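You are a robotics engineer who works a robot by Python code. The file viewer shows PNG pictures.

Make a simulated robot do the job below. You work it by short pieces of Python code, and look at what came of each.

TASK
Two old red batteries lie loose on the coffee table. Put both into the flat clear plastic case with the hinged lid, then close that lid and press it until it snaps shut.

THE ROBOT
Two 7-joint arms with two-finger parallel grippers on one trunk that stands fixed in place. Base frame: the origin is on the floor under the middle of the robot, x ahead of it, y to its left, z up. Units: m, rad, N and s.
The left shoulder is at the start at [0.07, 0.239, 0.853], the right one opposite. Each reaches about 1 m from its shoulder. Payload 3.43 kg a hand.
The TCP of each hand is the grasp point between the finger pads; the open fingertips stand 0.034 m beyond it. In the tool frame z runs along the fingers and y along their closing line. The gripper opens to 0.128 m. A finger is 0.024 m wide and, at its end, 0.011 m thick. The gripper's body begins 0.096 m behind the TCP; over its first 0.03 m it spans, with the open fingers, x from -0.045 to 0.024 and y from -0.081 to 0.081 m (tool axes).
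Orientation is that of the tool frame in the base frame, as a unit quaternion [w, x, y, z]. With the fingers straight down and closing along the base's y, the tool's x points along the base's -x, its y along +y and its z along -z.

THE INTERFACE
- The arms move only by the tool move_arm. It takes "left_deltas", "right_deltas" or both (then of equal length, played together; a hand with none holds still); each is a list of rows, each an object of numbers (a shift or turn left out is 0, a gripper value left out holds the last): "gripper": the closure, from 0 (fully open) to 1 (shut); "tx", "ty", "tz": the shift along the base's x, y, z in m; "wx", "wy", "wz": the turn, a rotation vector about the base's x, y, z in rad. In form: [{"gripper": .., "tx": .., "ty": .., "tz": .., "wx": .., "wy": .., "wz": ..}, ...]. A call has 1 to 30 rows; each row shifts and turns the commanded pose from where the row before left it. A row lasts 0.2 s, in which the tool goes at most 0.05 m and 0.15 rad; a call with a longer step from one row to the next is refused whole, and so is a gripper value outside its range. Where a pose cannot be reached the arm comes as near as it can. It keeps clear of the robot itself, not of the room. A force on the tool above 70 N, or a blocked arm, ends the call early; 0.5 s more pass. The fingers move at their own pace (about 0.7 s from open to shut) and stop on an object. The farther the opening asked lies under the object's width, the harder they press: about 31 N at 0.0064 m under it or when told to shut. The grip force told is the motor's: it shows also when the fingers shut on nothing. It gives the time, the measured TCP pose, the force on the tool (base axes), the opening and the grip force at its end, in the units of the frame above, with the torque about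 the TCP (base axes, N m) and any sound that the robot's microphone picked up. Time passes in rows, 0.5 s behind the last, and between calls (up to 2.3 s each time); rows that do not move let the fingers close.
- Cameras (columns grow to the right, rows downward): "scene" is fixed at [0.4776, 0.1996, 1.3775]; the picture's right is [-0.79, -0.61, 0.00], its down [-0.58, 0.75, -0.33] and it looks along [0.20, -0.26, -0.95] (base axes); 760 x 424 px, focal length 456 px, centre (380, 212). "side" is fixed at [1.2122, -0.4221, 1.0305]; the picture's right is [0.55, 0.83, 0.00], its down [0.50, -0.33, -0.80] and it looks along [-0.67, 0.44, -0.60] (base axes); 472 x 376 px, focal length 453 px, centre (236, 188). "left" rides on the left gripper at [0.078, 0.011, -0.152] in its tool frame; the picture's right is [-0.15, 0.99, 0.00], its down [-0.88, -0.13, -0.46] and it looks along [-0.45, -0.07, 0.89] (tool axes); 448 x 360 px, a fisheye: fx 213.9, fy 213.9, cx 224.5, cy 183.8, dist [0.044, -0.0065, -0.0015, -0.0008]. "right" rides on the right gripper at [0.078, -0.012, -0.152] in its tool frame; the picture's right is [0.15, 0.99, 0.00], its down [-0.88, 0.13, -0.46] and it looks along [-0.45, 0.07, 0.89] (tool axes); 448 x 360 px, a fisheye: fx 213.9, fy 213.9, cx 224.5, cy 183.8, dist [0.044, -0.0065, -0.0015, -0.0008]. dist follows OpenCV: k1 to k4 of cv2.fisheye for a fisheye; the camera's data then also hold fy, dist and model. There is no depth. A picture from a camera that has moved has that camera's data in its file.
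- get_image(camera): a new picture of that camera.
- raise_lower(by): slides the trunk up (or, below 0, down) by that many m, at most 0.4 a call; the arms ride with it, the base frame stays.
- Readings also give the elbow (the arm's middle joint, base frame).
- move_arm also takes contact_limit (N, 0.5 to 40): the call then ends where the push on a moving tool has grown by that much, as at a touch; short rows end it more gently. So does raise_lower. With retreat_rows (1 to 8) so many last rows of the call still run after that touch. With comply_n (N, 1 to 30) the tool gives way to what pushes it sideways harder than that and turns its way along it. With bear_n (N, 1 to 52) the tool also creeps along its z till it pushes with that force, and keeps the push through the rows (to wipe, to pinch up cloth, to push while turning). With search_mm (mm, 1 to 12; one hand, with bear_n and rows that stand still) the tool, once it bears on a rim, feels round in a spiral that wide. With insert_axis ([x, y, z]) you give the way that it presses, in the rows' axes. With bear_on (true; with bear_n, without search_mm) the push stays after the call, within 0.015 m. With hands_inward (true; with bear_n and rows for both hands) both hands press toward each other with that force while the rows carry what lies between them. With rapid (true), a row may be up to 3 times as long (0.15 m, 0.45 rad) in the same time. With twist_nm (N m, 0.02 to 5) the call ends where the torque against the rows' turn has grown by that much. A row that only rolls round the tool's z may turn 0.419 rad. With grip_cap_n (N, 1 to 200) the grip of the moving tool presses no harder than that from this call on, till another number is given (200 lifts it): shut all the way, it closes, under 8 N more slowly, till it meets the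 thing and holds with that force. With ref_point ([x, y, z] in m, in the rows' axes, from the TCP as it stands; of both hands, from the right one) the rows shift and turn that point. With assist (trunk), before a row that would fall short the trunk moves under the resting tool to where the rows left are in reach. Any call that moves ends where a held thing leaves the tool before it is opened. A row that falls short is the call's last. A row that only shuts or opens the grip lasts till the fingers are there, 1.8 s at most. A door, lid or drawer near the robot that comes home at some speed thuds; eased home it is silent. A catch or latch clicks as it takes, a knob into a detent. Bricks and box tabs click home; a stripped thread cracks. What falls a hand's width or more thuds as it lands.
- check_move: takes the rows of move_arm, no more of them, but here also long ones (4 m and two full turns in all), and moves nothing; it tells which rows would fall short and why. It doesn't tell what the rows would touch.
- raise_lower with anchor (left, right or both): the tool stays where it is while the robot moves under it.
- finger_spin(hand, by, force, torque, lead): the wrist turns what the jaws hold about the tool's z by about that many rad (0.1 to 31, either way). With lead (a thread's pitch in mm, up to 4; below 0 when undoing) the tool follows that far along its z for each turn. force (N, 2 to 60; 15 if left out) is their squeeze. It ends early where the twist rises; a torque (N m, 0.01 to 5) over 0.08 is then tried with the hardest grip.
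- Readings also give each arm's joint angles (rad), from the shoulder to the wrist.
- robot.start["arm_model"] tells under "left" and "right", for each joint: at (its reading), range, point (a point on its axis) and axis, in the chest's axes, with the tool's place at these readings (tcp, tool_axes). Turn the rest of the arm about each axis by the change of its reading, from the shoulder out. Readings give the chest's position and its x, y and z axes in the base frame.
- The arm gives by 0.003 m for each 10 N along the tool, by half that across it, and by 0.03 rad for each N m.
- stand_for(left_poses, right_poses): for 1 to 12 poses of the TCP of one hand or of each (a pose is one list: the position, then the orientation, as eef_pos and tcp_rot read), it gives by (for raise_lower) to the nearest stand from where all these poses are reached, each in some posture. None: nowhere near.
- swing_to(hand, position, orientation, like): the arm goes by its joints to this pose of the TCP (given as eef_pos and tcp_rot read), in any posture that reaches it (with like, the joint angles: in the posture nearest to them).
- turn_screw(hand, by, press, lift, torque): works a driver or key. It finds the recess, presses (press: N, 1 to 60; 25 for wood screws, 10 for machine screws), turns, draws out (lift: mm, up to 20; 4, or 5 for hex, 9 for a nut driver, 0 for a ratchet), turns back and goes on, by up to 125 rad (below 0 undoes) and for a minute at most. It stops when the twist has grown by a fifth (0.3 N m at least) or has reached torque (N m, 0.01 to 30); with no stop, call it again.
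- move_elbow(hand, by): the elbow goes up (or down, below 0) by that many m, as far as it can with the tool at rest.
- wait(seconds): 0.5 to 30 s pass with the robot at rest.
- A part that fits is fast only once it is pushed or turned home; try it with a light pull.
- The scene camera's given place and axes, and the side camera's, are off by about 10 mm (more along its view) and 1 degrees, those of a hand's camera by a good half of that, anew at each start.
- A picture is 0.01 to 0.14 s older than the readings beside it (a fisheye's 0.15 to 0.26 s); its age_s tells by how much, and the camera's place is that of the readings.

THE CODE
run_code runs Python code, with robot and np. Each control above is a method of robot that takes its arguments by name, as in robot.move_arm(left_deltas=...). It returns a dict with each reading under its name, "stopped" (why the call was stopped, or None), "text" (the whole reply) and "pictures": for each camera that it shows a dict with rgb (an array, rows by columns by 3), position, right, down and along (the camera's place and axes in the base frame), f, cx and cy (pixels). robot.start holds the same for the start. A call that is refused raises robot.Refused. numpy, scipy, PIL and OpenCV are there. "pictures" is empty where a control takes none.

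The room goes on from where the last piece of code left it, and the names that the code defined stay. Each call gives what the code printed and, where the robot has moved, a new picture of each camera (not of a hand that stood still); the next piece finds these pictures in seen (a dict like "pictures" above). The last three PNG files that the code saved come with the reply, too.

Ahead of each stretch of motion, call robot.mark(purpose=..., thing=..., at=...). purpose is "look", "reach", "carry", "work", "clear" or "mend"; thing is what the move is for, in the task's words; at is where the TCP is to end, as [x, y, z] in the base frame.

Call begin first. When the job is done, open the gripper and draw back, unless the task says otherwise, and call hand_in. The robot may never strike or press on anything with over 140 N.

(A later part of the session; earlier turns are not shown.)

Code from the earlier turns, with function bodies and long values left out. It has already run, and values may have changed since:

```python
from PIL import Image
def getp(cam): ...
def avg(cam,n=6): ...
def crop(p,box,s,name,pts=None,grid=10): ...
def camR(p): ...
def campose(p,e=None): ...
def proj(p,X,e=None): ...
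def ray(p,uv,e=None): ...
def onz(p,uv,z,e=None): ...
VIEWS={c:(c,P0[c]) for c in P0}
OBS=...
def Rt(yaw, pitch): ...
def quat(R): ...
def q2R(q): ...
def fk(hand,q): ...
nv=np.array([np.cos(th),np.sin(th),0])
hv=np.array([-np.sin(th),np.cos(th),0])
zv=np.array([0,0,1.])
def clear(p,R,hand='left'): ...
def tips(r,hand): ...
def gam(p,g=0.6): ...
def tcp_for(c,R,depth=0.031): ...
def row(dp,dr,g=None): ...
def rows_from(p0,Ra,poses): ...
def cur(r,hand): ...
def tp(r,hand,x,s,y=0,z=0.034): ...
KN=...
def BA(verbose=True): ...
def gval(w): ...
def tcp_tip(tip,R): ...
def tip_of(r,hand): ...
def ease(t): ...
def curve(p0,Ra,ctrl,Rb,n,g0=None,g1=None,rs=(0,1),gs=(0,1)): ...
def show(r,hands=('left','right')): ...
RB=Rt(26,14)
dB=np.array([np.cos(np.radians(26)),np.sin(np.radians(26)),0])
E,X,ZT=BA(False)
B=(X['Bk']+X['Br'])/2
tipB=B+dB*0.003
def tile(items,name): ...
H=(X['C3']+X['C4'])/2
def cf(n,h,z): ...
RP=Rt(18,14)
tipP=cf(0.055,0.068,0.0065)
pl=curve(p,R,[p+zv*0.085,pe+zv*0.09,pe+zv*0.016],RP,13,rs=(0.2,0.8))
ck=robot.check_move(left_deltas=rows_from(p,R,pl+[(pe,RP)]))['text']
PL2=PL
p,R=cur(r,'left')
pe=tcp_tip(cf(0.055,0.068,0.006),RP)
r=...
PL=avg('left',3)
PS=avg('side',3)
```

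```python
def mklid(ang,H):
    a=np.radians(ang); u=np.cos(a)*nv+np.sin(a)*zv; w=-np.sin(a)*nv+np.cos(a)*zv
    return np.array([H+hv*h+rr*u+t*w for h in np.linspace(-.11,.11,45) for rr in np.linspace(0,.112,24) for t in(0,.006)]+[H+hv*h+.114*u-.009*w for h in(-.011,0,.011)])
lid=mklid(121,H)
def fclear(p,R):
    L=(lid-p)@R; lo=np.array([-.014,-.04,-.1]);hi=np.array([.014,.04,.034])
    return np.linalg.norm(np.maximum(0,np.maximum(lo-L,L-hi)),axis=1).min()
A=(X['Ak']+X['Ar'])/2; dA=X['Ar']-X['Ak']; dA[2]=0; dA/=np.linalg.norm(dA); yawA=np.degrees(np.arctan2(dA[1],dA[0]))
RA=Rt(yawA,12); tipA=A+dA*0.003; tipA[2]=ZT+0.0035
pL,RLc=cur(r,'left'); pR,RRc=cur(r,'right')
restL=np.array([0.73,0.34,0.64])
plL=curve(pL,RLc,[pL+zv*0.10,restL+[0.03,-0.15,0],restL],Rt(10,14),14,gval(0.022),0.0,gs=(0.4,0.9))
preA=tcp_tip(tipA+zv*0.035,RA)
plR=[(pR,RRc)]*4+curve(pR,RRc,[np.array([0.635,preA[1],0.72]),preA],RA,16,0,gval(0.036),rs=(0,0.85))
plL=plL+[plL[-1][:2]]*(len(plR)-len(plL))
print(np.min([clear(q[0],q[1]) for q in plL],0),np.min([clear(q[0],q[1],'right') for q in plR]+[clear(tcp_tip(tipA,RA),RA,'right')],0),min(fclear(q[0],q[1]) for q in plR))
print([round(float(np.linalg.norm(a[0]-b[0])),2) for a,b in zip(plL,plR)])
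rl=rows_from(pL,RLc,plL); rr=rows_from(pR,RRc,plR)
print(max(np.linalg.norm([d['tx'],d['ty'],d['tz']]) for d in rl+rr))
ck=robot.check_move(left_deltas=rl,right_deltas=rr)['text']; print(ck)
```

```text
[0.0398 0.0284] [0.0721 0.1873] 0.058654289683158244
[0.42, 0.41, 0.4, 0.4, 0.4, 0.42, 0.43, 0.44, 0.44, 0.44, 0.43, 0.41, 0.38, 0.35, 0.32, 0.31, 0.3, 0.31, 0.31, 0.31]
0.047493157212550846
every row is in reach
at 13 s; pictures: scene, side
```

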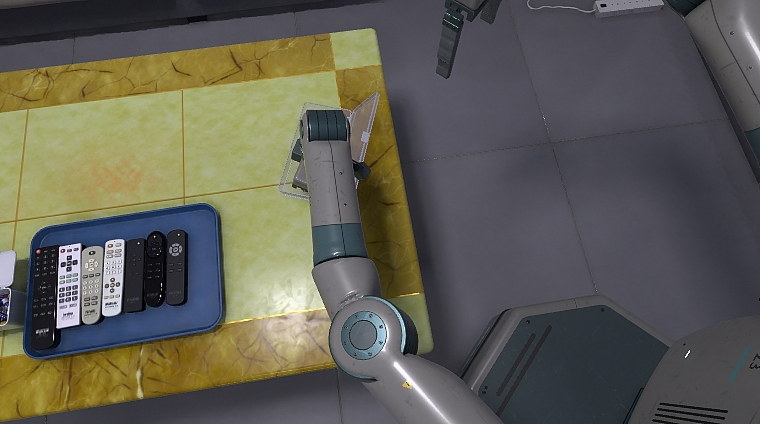

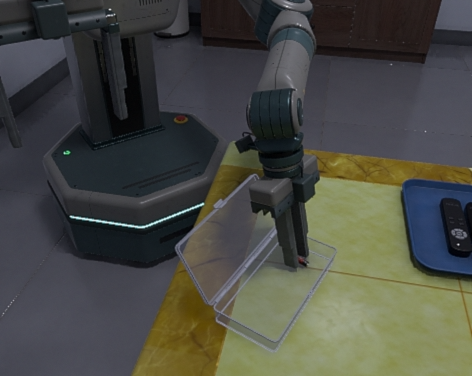

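```python
robot.mark(purpose='reach',thing='second red battery',at=list(map(float,tcp_tip(tipA,RA))))
r=robot.move_arm(left_deltas=rl,right_deltas=rr); show(r); print(tipA)
PR=avg('right',4);PS=avg('side',4)
pts=np.vstack([tips(r,'right'),X['Ak'],X['Ar']])
tile([(gam(PR,.8),(175,110,275,210),7,proj(PR,pts,E['right'])),(gam(PS,.8),(230,120,330,220),7,proj(PS,pts,E['side']))],'a.png')
```

```text
t 18.0 stopped None
left tip [0.7385 0.3414 0.6077] F [-0.2, 0.0, 0.3] w 0.128 g 0.1 q [1.443, 0.782, -1.302, 1.501, 1.278, -1.576, 0.86] elbow [0.3937, 0.5185, 0.8195]
right tip [0.6511 0.0595 0.4875] F [-0.4, -0.3, 0.1] w 0.0362 g 0.2 q [1.482, 0.031, -1.707, 1.363, -1.819, 1.513, -1.066] elbow [0.4953, -0.2179, 0.8103]
   left joints allow a turn about the tool's z of: [3.84, -2.443]
   right joints allow a turn about the tool's z of: [4.363, -1.92]
   chest position: [0.0039, 0.0012, 0.8531]
[0.6513 0.059  0.4533]
at 18 s; pictures: scene, right, left, side, a.png
```

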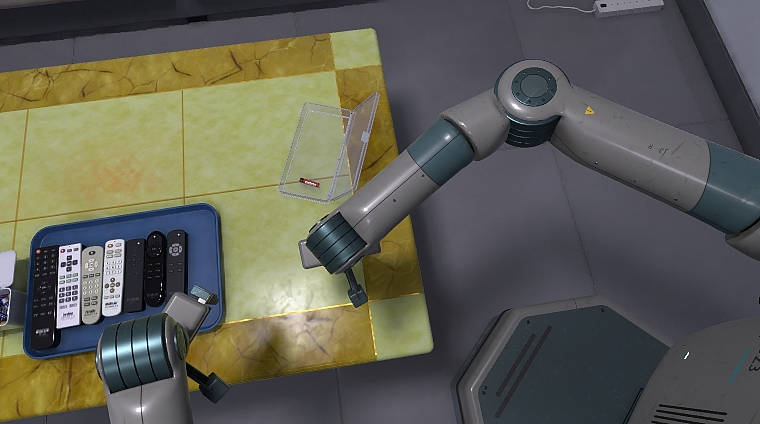

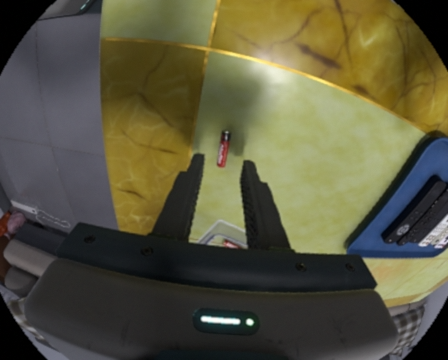

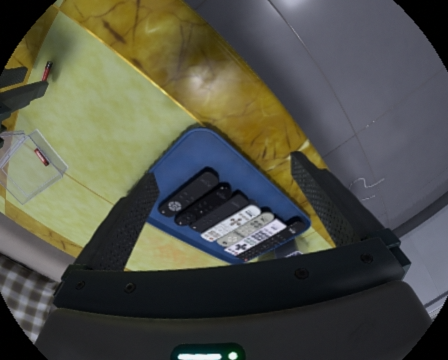

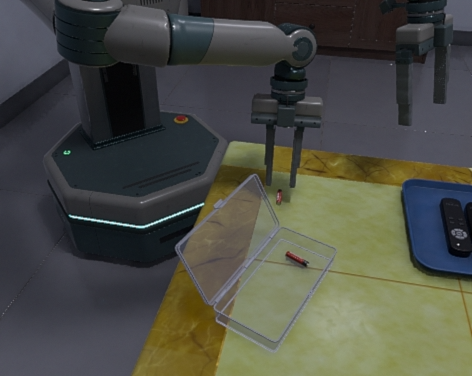

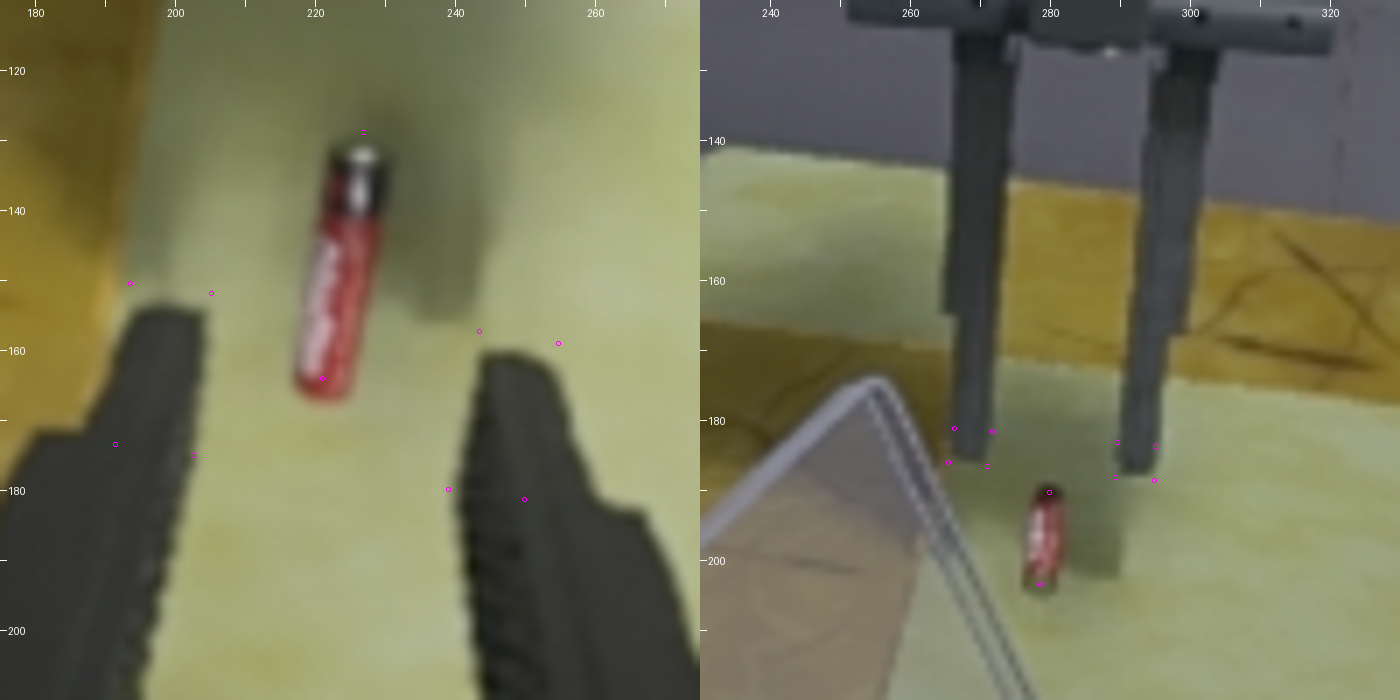

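```python
VIEWS['right1']=('right',PR)
OBS['Ak']['right1']=(226.7,131.2); OBS['Ar']['right1']=(220.9,165.3)
KN+=[('right1',tp(r,'right',1,-1),(204.7,154.2)),('right1',tp(r,'right',1,1),(243.5,160))]
p,R=cur(r,'right')
r=robot.move_arm(right_deltas=rows_from(p,R,curve(p,R,[tcp_tip(tipA,RA)],RA,4)),contact_limit=4); show(r,['right'])
if r['stopped'] is None:
    r=robot.move_arm(right_deltas=[dict(gripper=1.0)],grip_cap_n=20); show(r,['right'])
PR=avg('right',3);PS=avg('side',3)
tile([(gam(PR,.8),(175,120,275,220),7,None),(gam(PS,.8),(230,130,330,230),7,None)],'a.png')
```

```text
t 19.9 stopped None
right tip [0.6496 0.0608 0.4548] F [-0.5, 0.5, -0.1] w 0.0362 g 0.1 q [1.435, 0.021, -1.737, 1.326, -1.852, 1.473, -1.066] elbow [0.4951, -0.2158, 0.79]
   right joints allow a turn about the tool's z of: [4.538, -1.92]
   chest position: [0.0039, 0.0013, 0.8531]
t 21.2 stopped None
right tip [0.6503 0.0594 0.4553] F [0.5, 0.0, -0.3] w 0.0095 g 18.4 q [1.436, 0.021, -1.737, 1.325, -1.848, 1.477, -1.068] elbow [0.4944, -0.2159, 0.7892]
   right joints allow a turn about the tool's z of: [4.538, -1.92]
   chest position: [0.0039, 0.0013, 0.8531]
at 21 s; pictures: scene, right, side, a.png
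```

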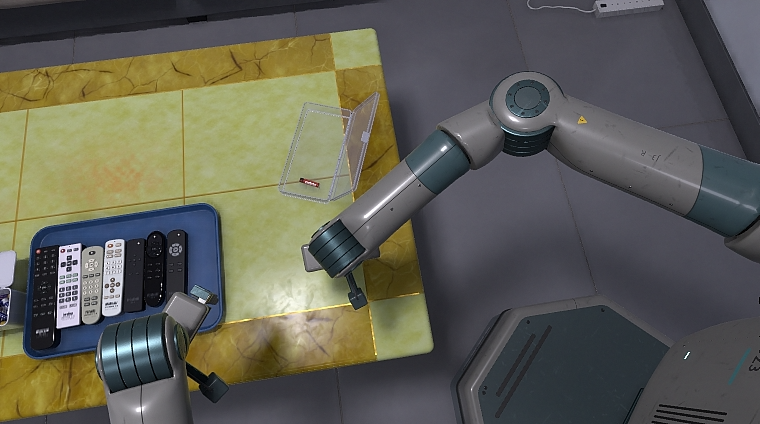

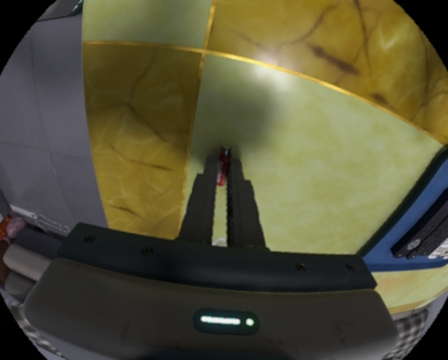

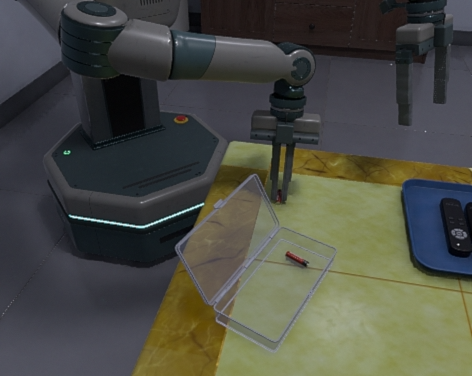

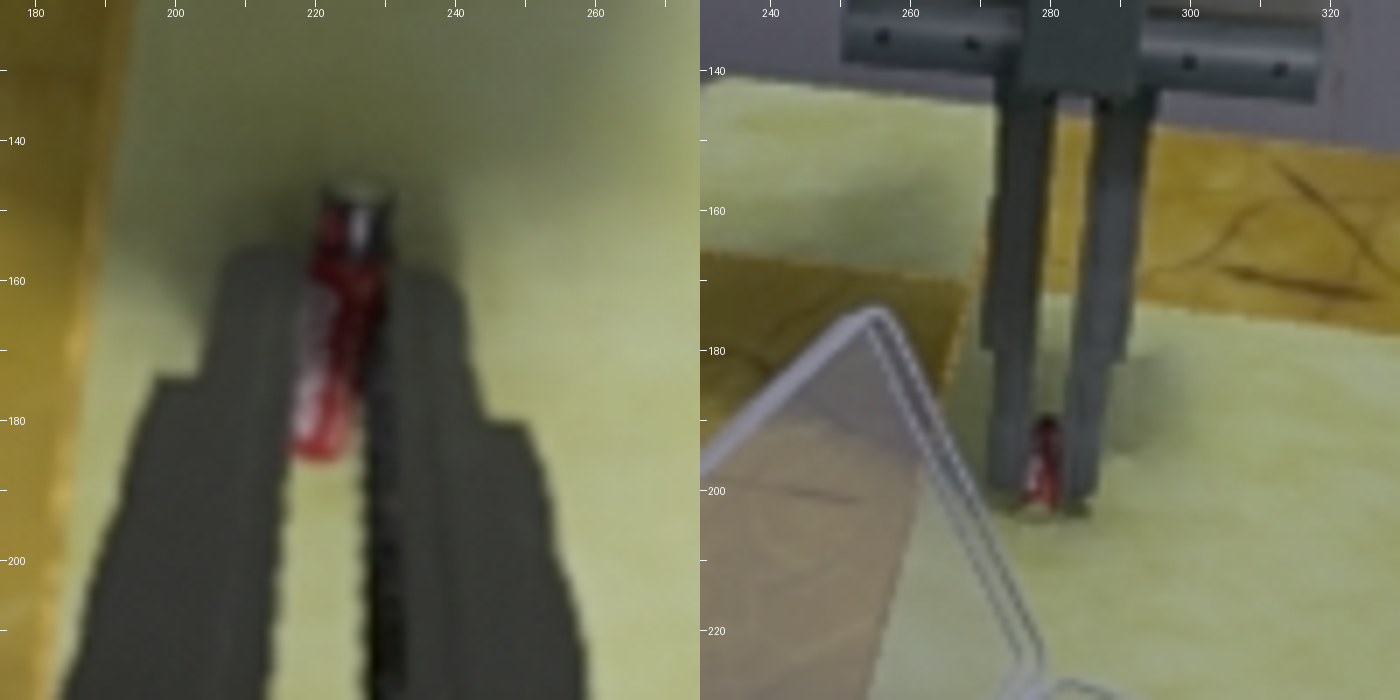

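```python
RP2=Rt(15,12); tipP=cf(0.056,0.025,0.0075)
p,R=cur(r,'right'); pe=tcp_tip(tipP,RP2)
pl=curve(p,R,[p+zv*0.07,tcp_tip(cf(0.045,0.16,0.09),RP2),pe+zv*0.08,pe+zv*0.016],RP2,15,rs=(0.1,0.9))
cl=np.min([clear(q[0],q[1],'right') for q in pl]+[clear(pe,RP2,'right')],0); fc=min(fclear(q[0],q[1]) for q in pl); print(cl,fc)
for q in pl:
    t=q[0]+q[1][:,2]*.034-H; print('%.3f %.3f %.3f'%(t@nv,t@hv,t[2]),end=' | ')
ck=robot.check_move(right_deltas=rows_from(p,R,pl+[(pe,RP2)]))['text']; print(ck)
if 'every row is in reach' in ck and cl.min()>0.015 and fc>0.02:
    robot.mark(purpose='carry',thing='second red battery into the clear case',at=list(map(float,pe)))
    r=robot.move_arm(right_deltas=rows_from(p,R,pl)); show(r,['right'])
    PR=avg('right',4);PS=avg('side',3)
    crop(gam(PR,.8),(0,0,448,280),3,'a.png')
```

```text
[0.0452 0.0263] 0.03238881898533186
-0.055 0.209 -0.018 | -0.054 0.209 -0.007 | -0.051 0.208 0.011 | -0.042 0.203 0.032 | -0.023 0.193 0.049 | 0.003 0.178 0.056 | 0.026 0.157 0.059 | 0.041 0.129 0.060 | 0.049 0.098 0.061 | 0.052 0.069 0.058 | 0.054 0.045 0.047 | 0.055 0.031 0.028 | 0.056 0.026 0.011 | 0.056 0.025 -0.001 | 0.056 0.025 -0.005 | every row is in reach
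t 24.8 stopped None
right tip [ 0.8289 -0.0624  0.4715] F [0.4, -0.2, 0.3] w 0.0094 g 18.0 q [1.438, 0.138, -1.648, 0.831, -1.702, 1.215, -2.677] elbow [0.4959, -0.2646, 0.7929]
   right joints allow a turn about the tool's z of: [5.76, -0.175]
   chest position: [0.0041, 0.0009, 0.8531]
at 25 s; pictures: scene, right, side, a.png
```

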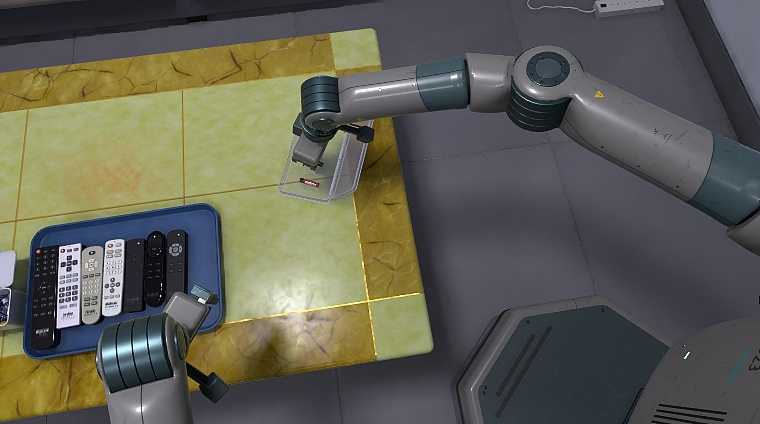

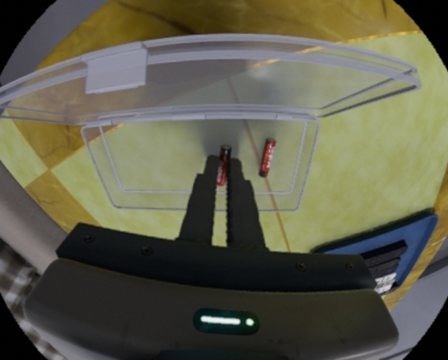

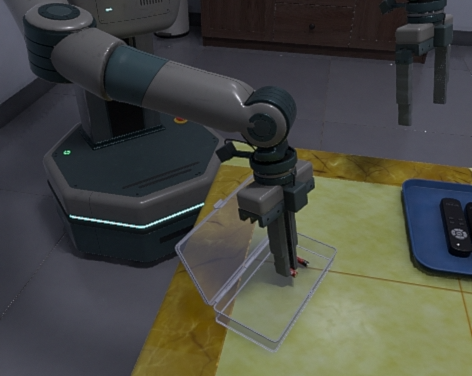

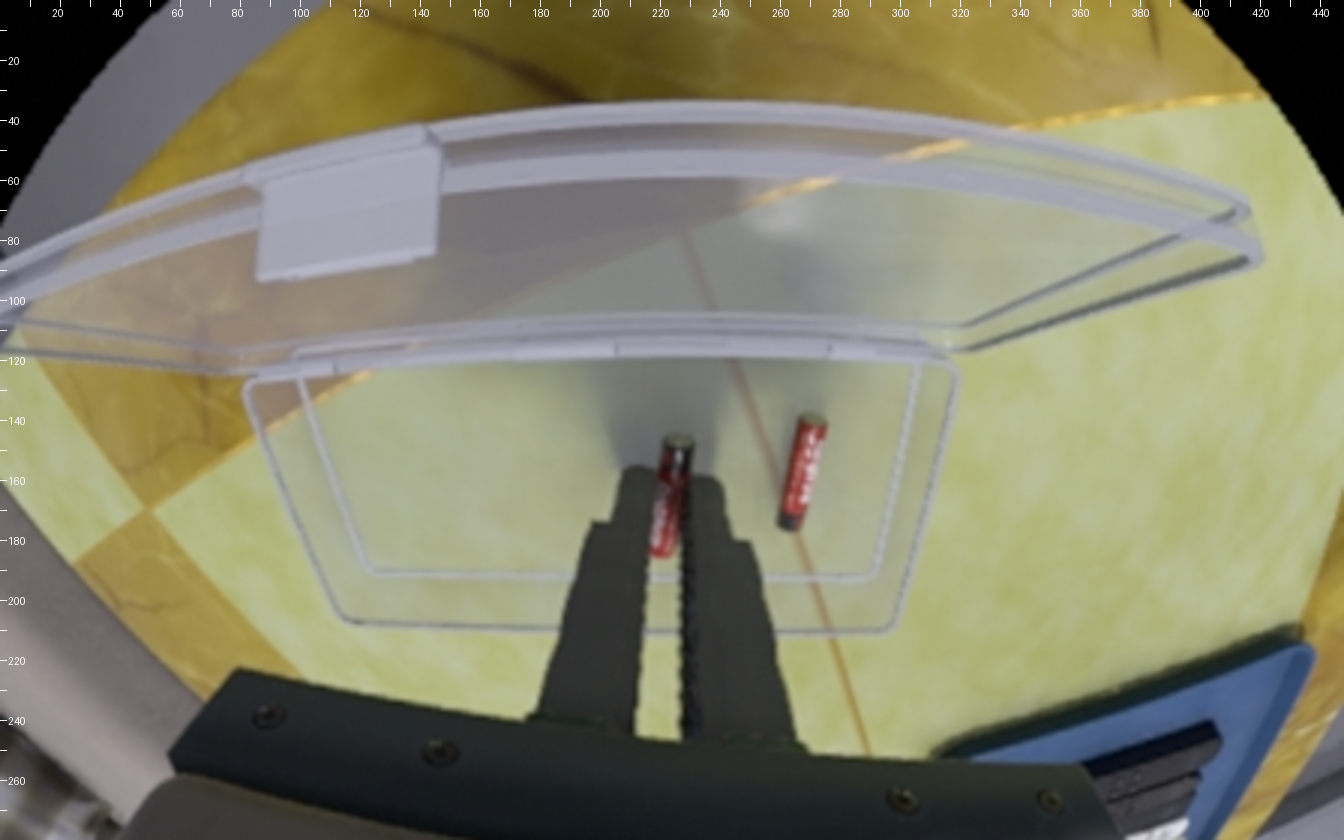

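```python
PR2=PR
p,R=cur(r,'right'); pe=tcp_tip(cf(0.056,0.025,0.0068),RP2)
r=robot.move_arm(right_deltas=rows_from(p,R,curve(p,R,[pe],RP2,4)),contact_limit=3); show(r,['right'])
if tip_of(r,'right')[2]<ZT+0.0105:
    robot.mark(purpose='clear',thing='second red battery',at=list(map(float,r['right_eef_pos'])))
    r=robot.move_arm(right_deltas=[dict(gripper=gval(0.022))]); show(r,['right'])
PR=avg('right',3);PS=avg('side',3)
# refine the case geometry with the close views
VIEWS['right2']=('right',PR2); VIEWS['left2']=('left',PL2)
OBS['T2']['right2']=(49.3,169.3); OBS['T2']['left2']=(46,215)
OBS['C1']['right2']=(114,207.3); OBS['C2']['right2']=(298.7,210.5); OBS['C3']['right2']=(321,119.7); OBS['C4']['right2']=(80.5,127.3)
OBS['C1']['left2']=(104.5,238); OBS['C2']['left2']=(274.5,206.5); OBS['C3']['left2']=(260,109.5); OBS['C4']['left2']=(50,176)
OBS['tb1']=dict(right2=(86,93),scene=(363.3,131),side=(221.3,209))
OBS['tb2']=dict(right2=(145.3,84.7),scene=(361,141.3),left2=(11.3,170))
E,X,ZT=BA()
H=(X['C3']+X['C4'])/2
d=X['C2']-X['C1']+X['C3']-X['C4']; th=np.arctan2(d[1],d[0])-np.pi/2; print(np.degrees(th))
nv=np.array([np.cos(th),np.sin(th),0]); hv=np.array([-np.sin(th),np.cos(th),0])
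def loc(q): d=np.array(q)-H; return np.array([d@nv,d@hv,d[2]])
print(H)
for k in['C1','C2','C3','C4','L1','L2','tab','tb1','tb2']: print(k,loc(X[k]))
```

```text
t 26.0 stopped None
right tip [ 0.8281 -0.0615  0.458 ] F [0.2, 0.6, -0.9] w 0.0094 g 18.1 q [1.419, 0.129, -1.651, 0.808, -1.705, 1.197, -2.697] elbow [0.4928, -0.264, 0.7858]
   right joints allow a turn about the tool's z of: [5.76, -0.175]
   chest position: [0.0042, 0.0009, 0.8531]
t 26.8 stopped None
right tip [ 0.8283 -0.0613  0.4566] F [-0.8, 0.4, -0.5] w 0.0223 g 0.0 q [1.419, 0.127, -1.651, 0.805, -1.705, 1.199, -2.697] elbow [0.4915, -0.2634, 0.7839]
   right joints allow a turn about the tool's z of: [5.76, -0.175]
   chest position: [0.0041, 0.0009, 0.8531]
cost 40.75886570934341 138 table z 0.4495871879449695 0.0008112442696276602
scene [ 0.0111  0.007   0.0011 -0.0027  0.0135  0.0142]
side [ 0.0039 -0.0002  0.0011 -0.0046 -0.0037 -0.0136]
left [ 0.0014 -0.0041  0.006   0.0025  0.003   0.0066]
right [ 0.0037 -0.0015 -0.0057 -0.0071 -0.0068 -0.0035]
T1 [0.554  0.1051 0.4496] [0.0008 0.0008 0.0009]
T2 [ 0.946  -0.2854  0.4496] [0.0012 0.0011 0.0008]
T3 [1.0056 0.1653 0.4495] [0.0011 0.001  0.0008]
T4 [ 0.7522 -0.0907  0.4496] [0.0009 0.0008 0.0008]
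Ak [0.633  0.0747 0.455 ] [0.0006 0.0005 0.0009]
Ar [0.666  0.0459 0.455 ] [0.0006 0.0006 0.0009]
Bk [0.7627 0.2483 0.4549] [0.0007 0.0006 0.0009]
Br [0.7239 0.2298 0.4548] [0.0007 0.0006 0.0009]
C1 [ 0.9341 -0.1637  0.4785] [0.0012 0.0008 0.0012]
C2 [0.8427 0.0359 0.4792] [0.001  0.0009 0.0013]
C3 [ 0.7444 -0.0085  0.4792] [0.0007 0.0008 0.0017]
C4 [ 0.835  -0.2076  0.4787] [0.001  0.001  0.0012]
L1 [ 0.688  -0.0338  0.5719] [0.001  0.0011 0.0014]
L2 [ 0.7791 -0.2333  0.5733] [0.0014 0.0012 0.0016]
tab [ 0.7358 -0.1335  0.5795] [0.0013 0.0012 0.0015]
tb1 [ 0.7471 -0.1394  0.58  ] [0.0008 0.0009 0.0013]
tb2 [ 0.7377 -0.1189  0.5817] [0.0007 0.0007 0.0012]
24.53461406054218
[ 0.7897 -0.1081  0.4789]
C1 [ 0.1083 -0.1105 -0.0005]
C2 [0.108  0.109  0.0002]
C3 [0.0001 0.1094 0.0003]
C4 [-0.0001 -0.1094 -0.0003]
L1 [-0.0617  0.1098  0.093 ]
L2 [-0.0617 -0.1095  0.0943]
tab [-0.0596 -0.0008  0.1006]
tb1 [-0.0518 -0.0108  0.101 ]
tb2 [-0.0518  0.0118  0.1028]
at 27 s; pictures: scene, right, side
```

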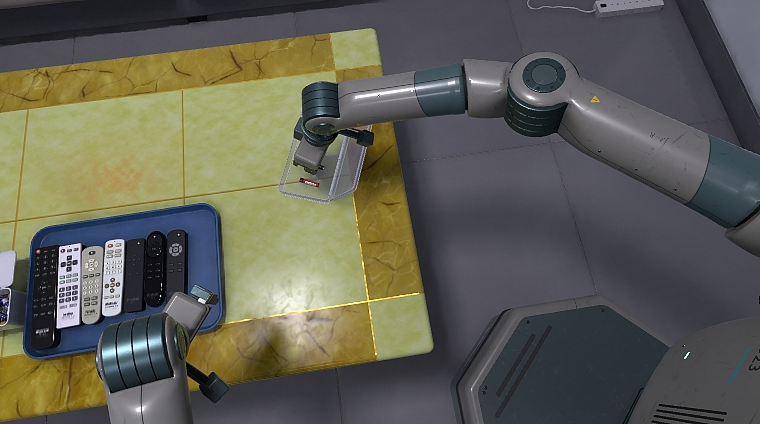

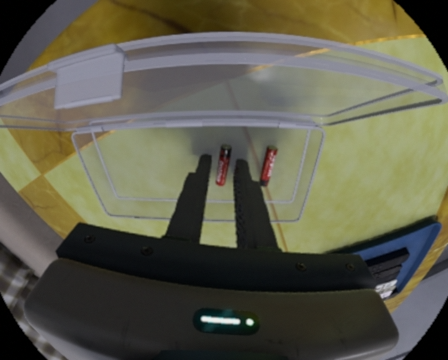

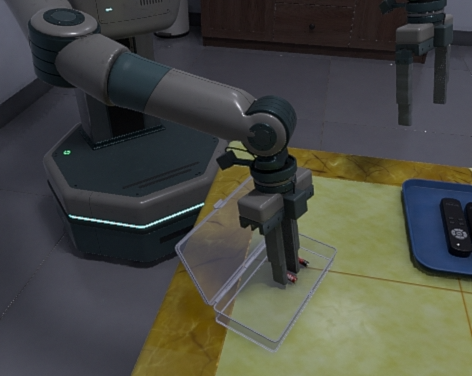

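```python
lid=mklid(121,H)
def hf(n,h,z): return H+nv*n+hv*h+zv*z
RL=Rt(18,25)
def tip_for(a,rad,gap=0.0,R=RL):
    a=np.radians(a); u=np.cos(a)*nv+np.sin(a)*zv; w=-np.sin(a)*nv+np.cos(a)*zv
    cs=np.array([R@np.array([x,y,z]) for x in(-.012,.012) for y in(-.021,.021) for z in(0,-.022)])
    return H+u*rad+w*(0.0065+gap-(cs@w).min())
t0=tip_of(r,'right'); p,R=cur(r,'right')
tb=tip_for(121,0.088,0.012); print(loc(tb))
tpth=curve(t0,R,[t0+zv*0.085,hf(-0.01,0.008,0.145),hf(-0.115,0,0.135),tb],RL,15,rs=(0.3,0.85))
pl=[(tcp_tip(q[0],q[1]),q[1]) for q in tpth]
for q,t in zip(pl,tpth): print(loc(t[0]),np.array(clear(q[0],q[1],'right')),round(fclear(*q),3))
rest=[(tcp_tip(tip_for(a,rad),RL),RL) for a,rad in[(110,.088),(90,.088),(60,.09),(30,.1),(0,.106)]]
ck=robot.check_move(right_deltas=rows_from(p,R,pl+rest))['text']; print(ck)
if 'every row is in reach' in ck and min(fclear(*q) for q in pl)>0.006:
    robot.mark(purpose='reach',thing='hinged lid of the clear case',at=list(map(float,pl[-1][0])))
    r=robot.move_arm(right_deltas=rows_from(p,R,pl)); show(r,['right']); print(loc(tip_of(r,'right')))
CP=np.array([X[k] for k in['C1','C2','C3','C4','L1','L2','tab']])
PS=avg('side',3); crop(gam(PS,.8),(140,130,360,360),4,'a.png',proj(PS,CP,E['side']))
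```

```text
[-0.0751 -0.      0.0575]
[ 0.0545  0.0265 -0.018 ] [0.0459 0.0291] 0.03
[ 0.0542  0.0264 -0.0061] [0.0493 0.0399] 0.032
[0.053  0.0261 0.0124] [0.0563 0.0573] 0.035
[0.0499 0.0252 0.036 ] [0.0706 0.0803] 0.043
[0.0432 0.0233 0.0631] [0.0905 0.1073] 0.051
[0.0308 0.0197 0.0912] [0.1124 0.1355] 0.055
[0.0108 0.0143 0.1164] [0.1335 0.163 ] 0.045
[-0.0168  0.0091  0.1342] [0.1515 0.1883] 0.033
[-0.0485  0.0052  0.1405] [0.1649 0.2089] 0.035
[-0.0787  0.0027  0.1357] [0.1706 0.2232] 0.041
[-0.0923  0.0008  0.1129] [0.1552 0.2161] 0.028
[-0.0886  0.0002  0.0895] [0.1328 0.1985] 0.009
[-0.0821  0.      0.0722] [0.1146 0.1832] 0.008
[-0.0771  0.      0.0613] [0.1026 0.173 ] 0.008
[-0.0751 -0.      0.0575] [0.0983 0.1693] 0.008
every row is in reach
t 30.3 stopped None
right tip [ 0.7213 -0.1388  0.5357] F [0.1, 0.8, 0.7] w 0.0223 g 0.0 q [1.506, 0.62, -1.66, 1.74, -1.986, 1.168, -2.238] elbow [0.4399, -0.4657, 0.8278]
   right joints allow a turn about the tool's z of: [6.109, -0.873]
   chest position: [0.0038, 0.0001, 0.8529]
[-0.075   0.0005  0.0568]
at 30 s; pictures: scene, right, side, a.png
```

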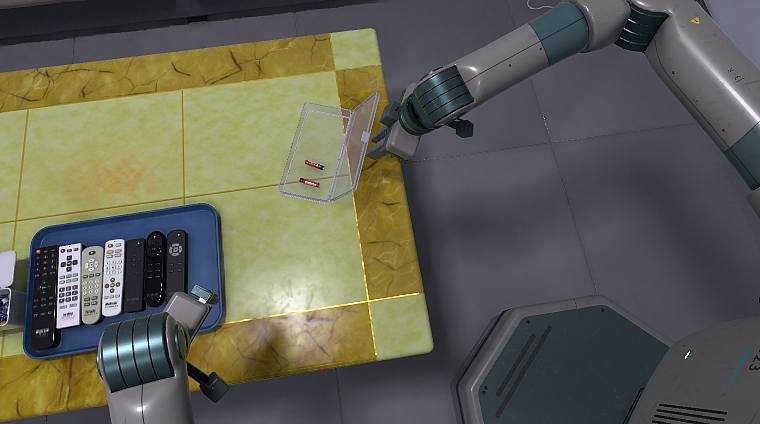

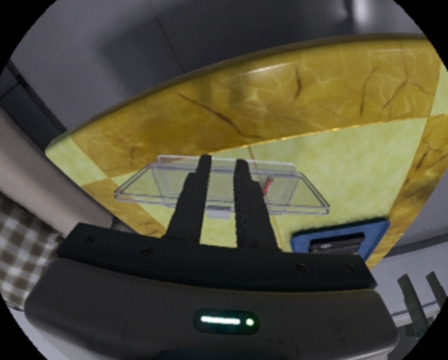

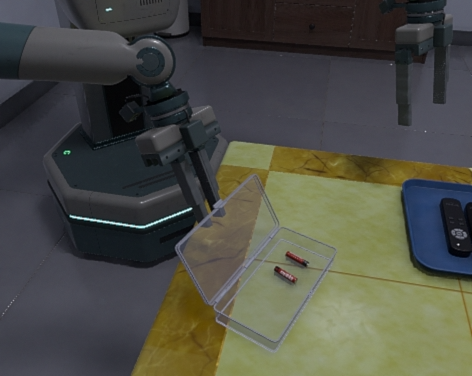

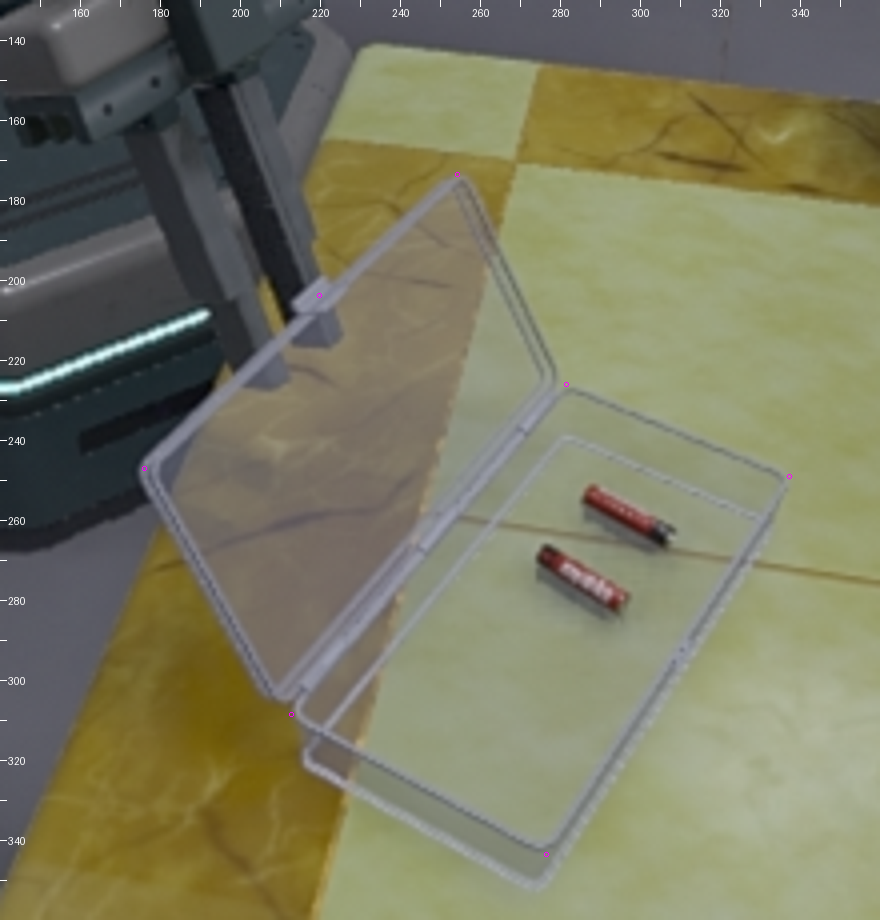

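```python
p,R=cur(r,'right')
pl=[(tcp_tip(tip_for(a,0.088),RL),RL) for a in(126,122,117,111,106,102)]
robot.mark(purpose='work',thing='close the hinged lid of the clear case',at=list(map(float,tcp_tip(tip_for(0,.106),RL))))
r=robot.move_arm(right_deltas=rows_from(p,R,pl)); show(r,['right']); print(loc(tip_of(r,'right')))
PS=avg('side',3); crop(gam(PS,.8),(140,130,360,360),4,'a.png',proj(PS,CP,E['side']))
```

```text
t 32.0 stopped None
right tip [ 0.7546 -0.125   0.5626] F [0.1, -0.7, 0.5] w 0.0223 g 0.0 q [1.541, 0.552, -1.635, 1.611, -1.918, 1.18, -2.316] elbow [0.4549, -0.4353, 0.8388]
   right joints allow a turn about the tool's z of: [6.109, -0.698]
   chest position: [0.0038, 0.0002, 0.8529]
[-0.039  -0.0008  0.0837]
at 32 s; pictures: scene, right, side, a.png
```

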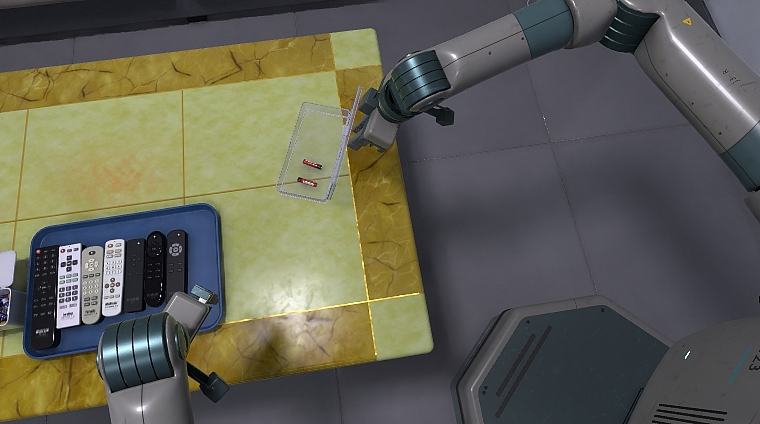

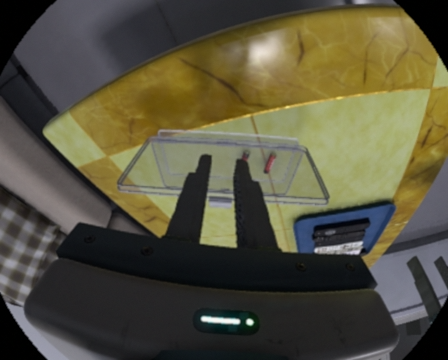

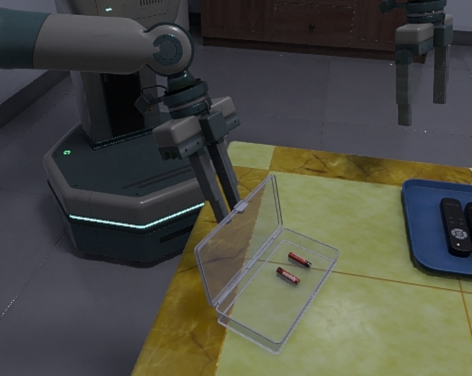

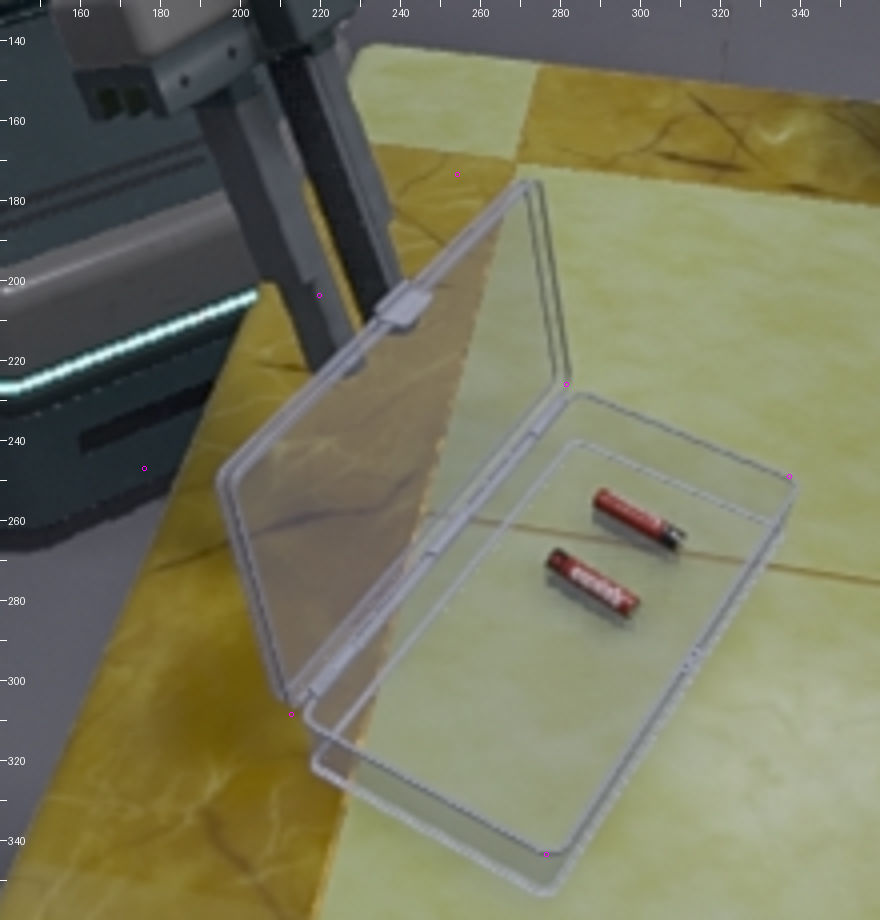

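```python
H0=H.copy(); X0={k:v.copy() for k,v in X.items()}
def shift_from(obs):
    out=[]
    for k,uv in obs.items():
        q=onz(PS,uv,H0[2],E['side'])-onz(PS,OBS[k]['side'],H0[2],E['side']); out.append(q); print(k,q@nv,q@hv)
    return np.mean(out,0)
H=H0+shift_from(dict(C1=(279.3,344.8),C2=(340,250),C4=(215.5,309.8)))
p,R=cur(r,'right'); t=loc(tip_of(r,'right')); print(t,loc(tip_for(105,0.092)))
pl=[(tcp_tip(tip_for(a,rad),RL),RL) for a,rad in[(102,.091),(96,.0895),(89,.088),(82,.0865),(75,.085),(70,.0845)]]
r=robot.move_arm(right_deltas=rows_from(p,R,pl)); show(r,['right']); print(loc(tip_of(r,'right')))
PS=avg('side',3); crop(gam(PS,.8),(140,130,360,360),4,'a.png',proj(PS,CP[:4]+H-H0,E['side']))
```

```text
C1 0.004247580820302516 0.00028797306056389316
C2 0.004542860445844333 6.226218606044322e-05
C4 0.0044835018454136965 6.367270784875628e-05
[-0.0434 -0.0009  0.0837] [-0.0437 -0.      0.0835]
t 33.7 stopped None
right tip [ 0.8061 -0.0997  0.5645] F [-0.7, 0.2, 0.3] w 0.0223 g 0.0 q [1.532, 0.436, -1.62, 1.386, -1.874, 1.15, -2.433] elbow [0.4741, -0.3924, 0.8345]
   right joints allow a turn about the tool's z of: [6.109, -0.524]
   chest position: [0.004, 0.0003, 0.8529]
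[0.014  0.0007 0.0856]
at 34 s; pictures: scene, right, side, a.png
```

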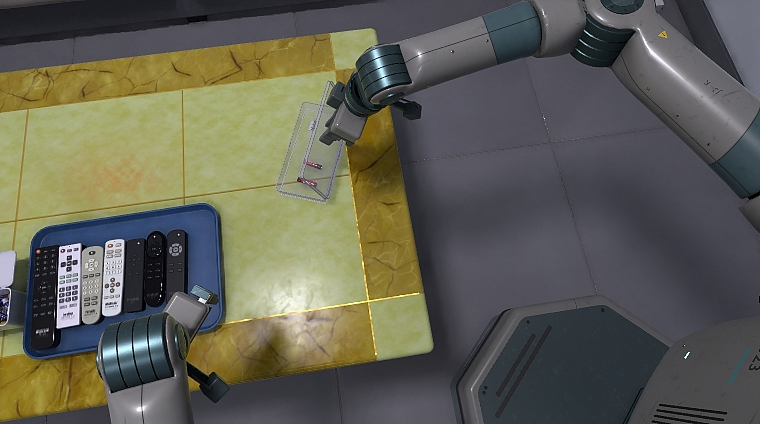

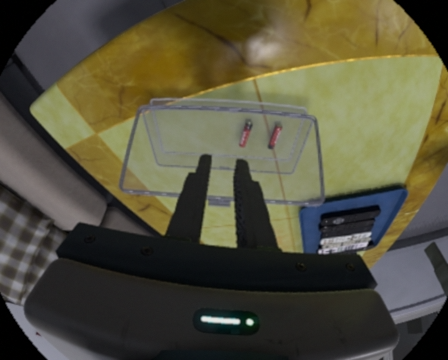

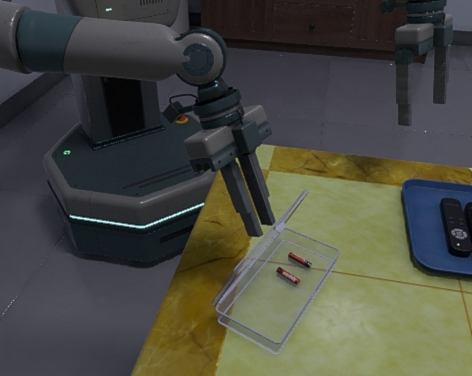

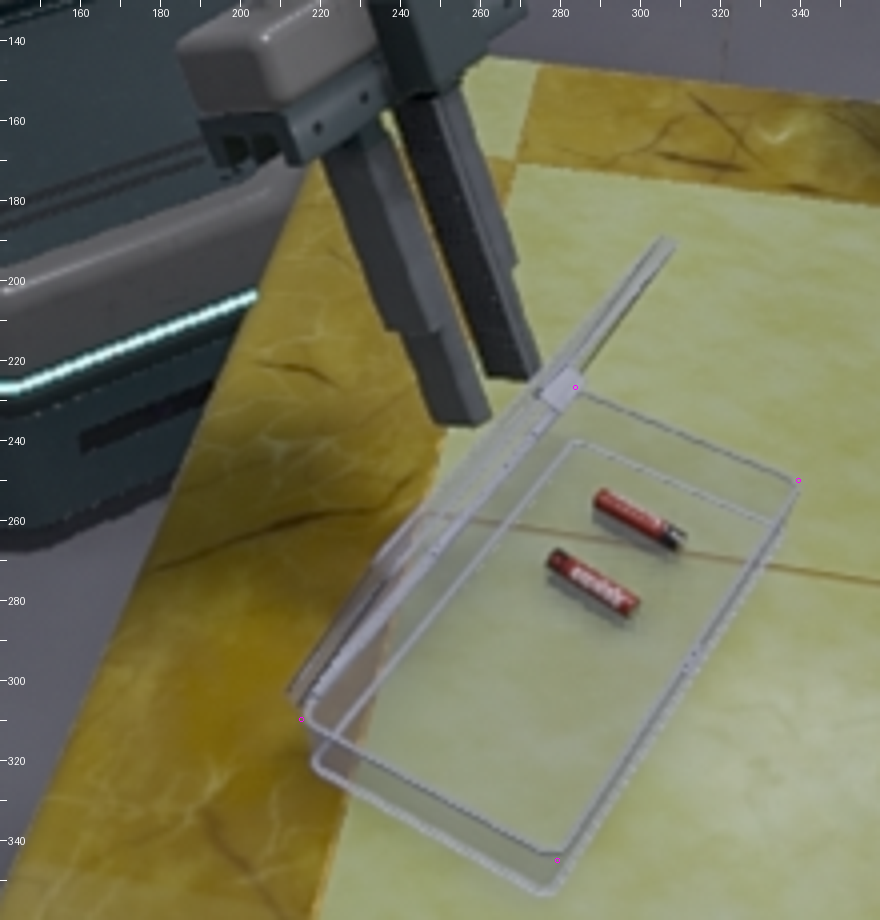

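```python
p,R=cur(r,'right')
pl=[(tcp_tip(tip_for(a,rad),RL),RL) for a,rad in[(66,.085),(59,.086),(51,.088),(43,.091),(35,.094),(27,.098),(20,.101),(14,.1035),(10,.105)]]
r=robot.move_arm(right_deltas=rows_from(p,R,pl)); show(r,['right']); print(loc(tip_of(r,'right')))
PS=avg('side',3); crop(gam(PS,.8),(190,190,360,360),6,'a.png',proj(PS,CP[:4]+H-H0,E['side']))
PR=avg('right',3); crop(gam(PR,.8),(60,30,380,240),4,'b.png',proj(PR,CP[:4]+H-H0,E['right']))
```

```text
t 36.0 stopped None
right tip [ 0.8853 -0.0643  0.5059] F [-0.6, -0.2, -0.8] w 0.0223 g 0.0 q [1.445, 0.185, -1.604, 0.864, -1.817, 1.04, -2.709] elbow [0.4938, -0.2867, 0.7985]
   right joints allow a turn about the tool's z of: [5.934, -0.175]
   chest position: [0.0041, 0.0018, 0.8524]
[0.1007 0.0001 0.027 ]
at 36 s; pictures: scene, right, side, a.png, b.png
```

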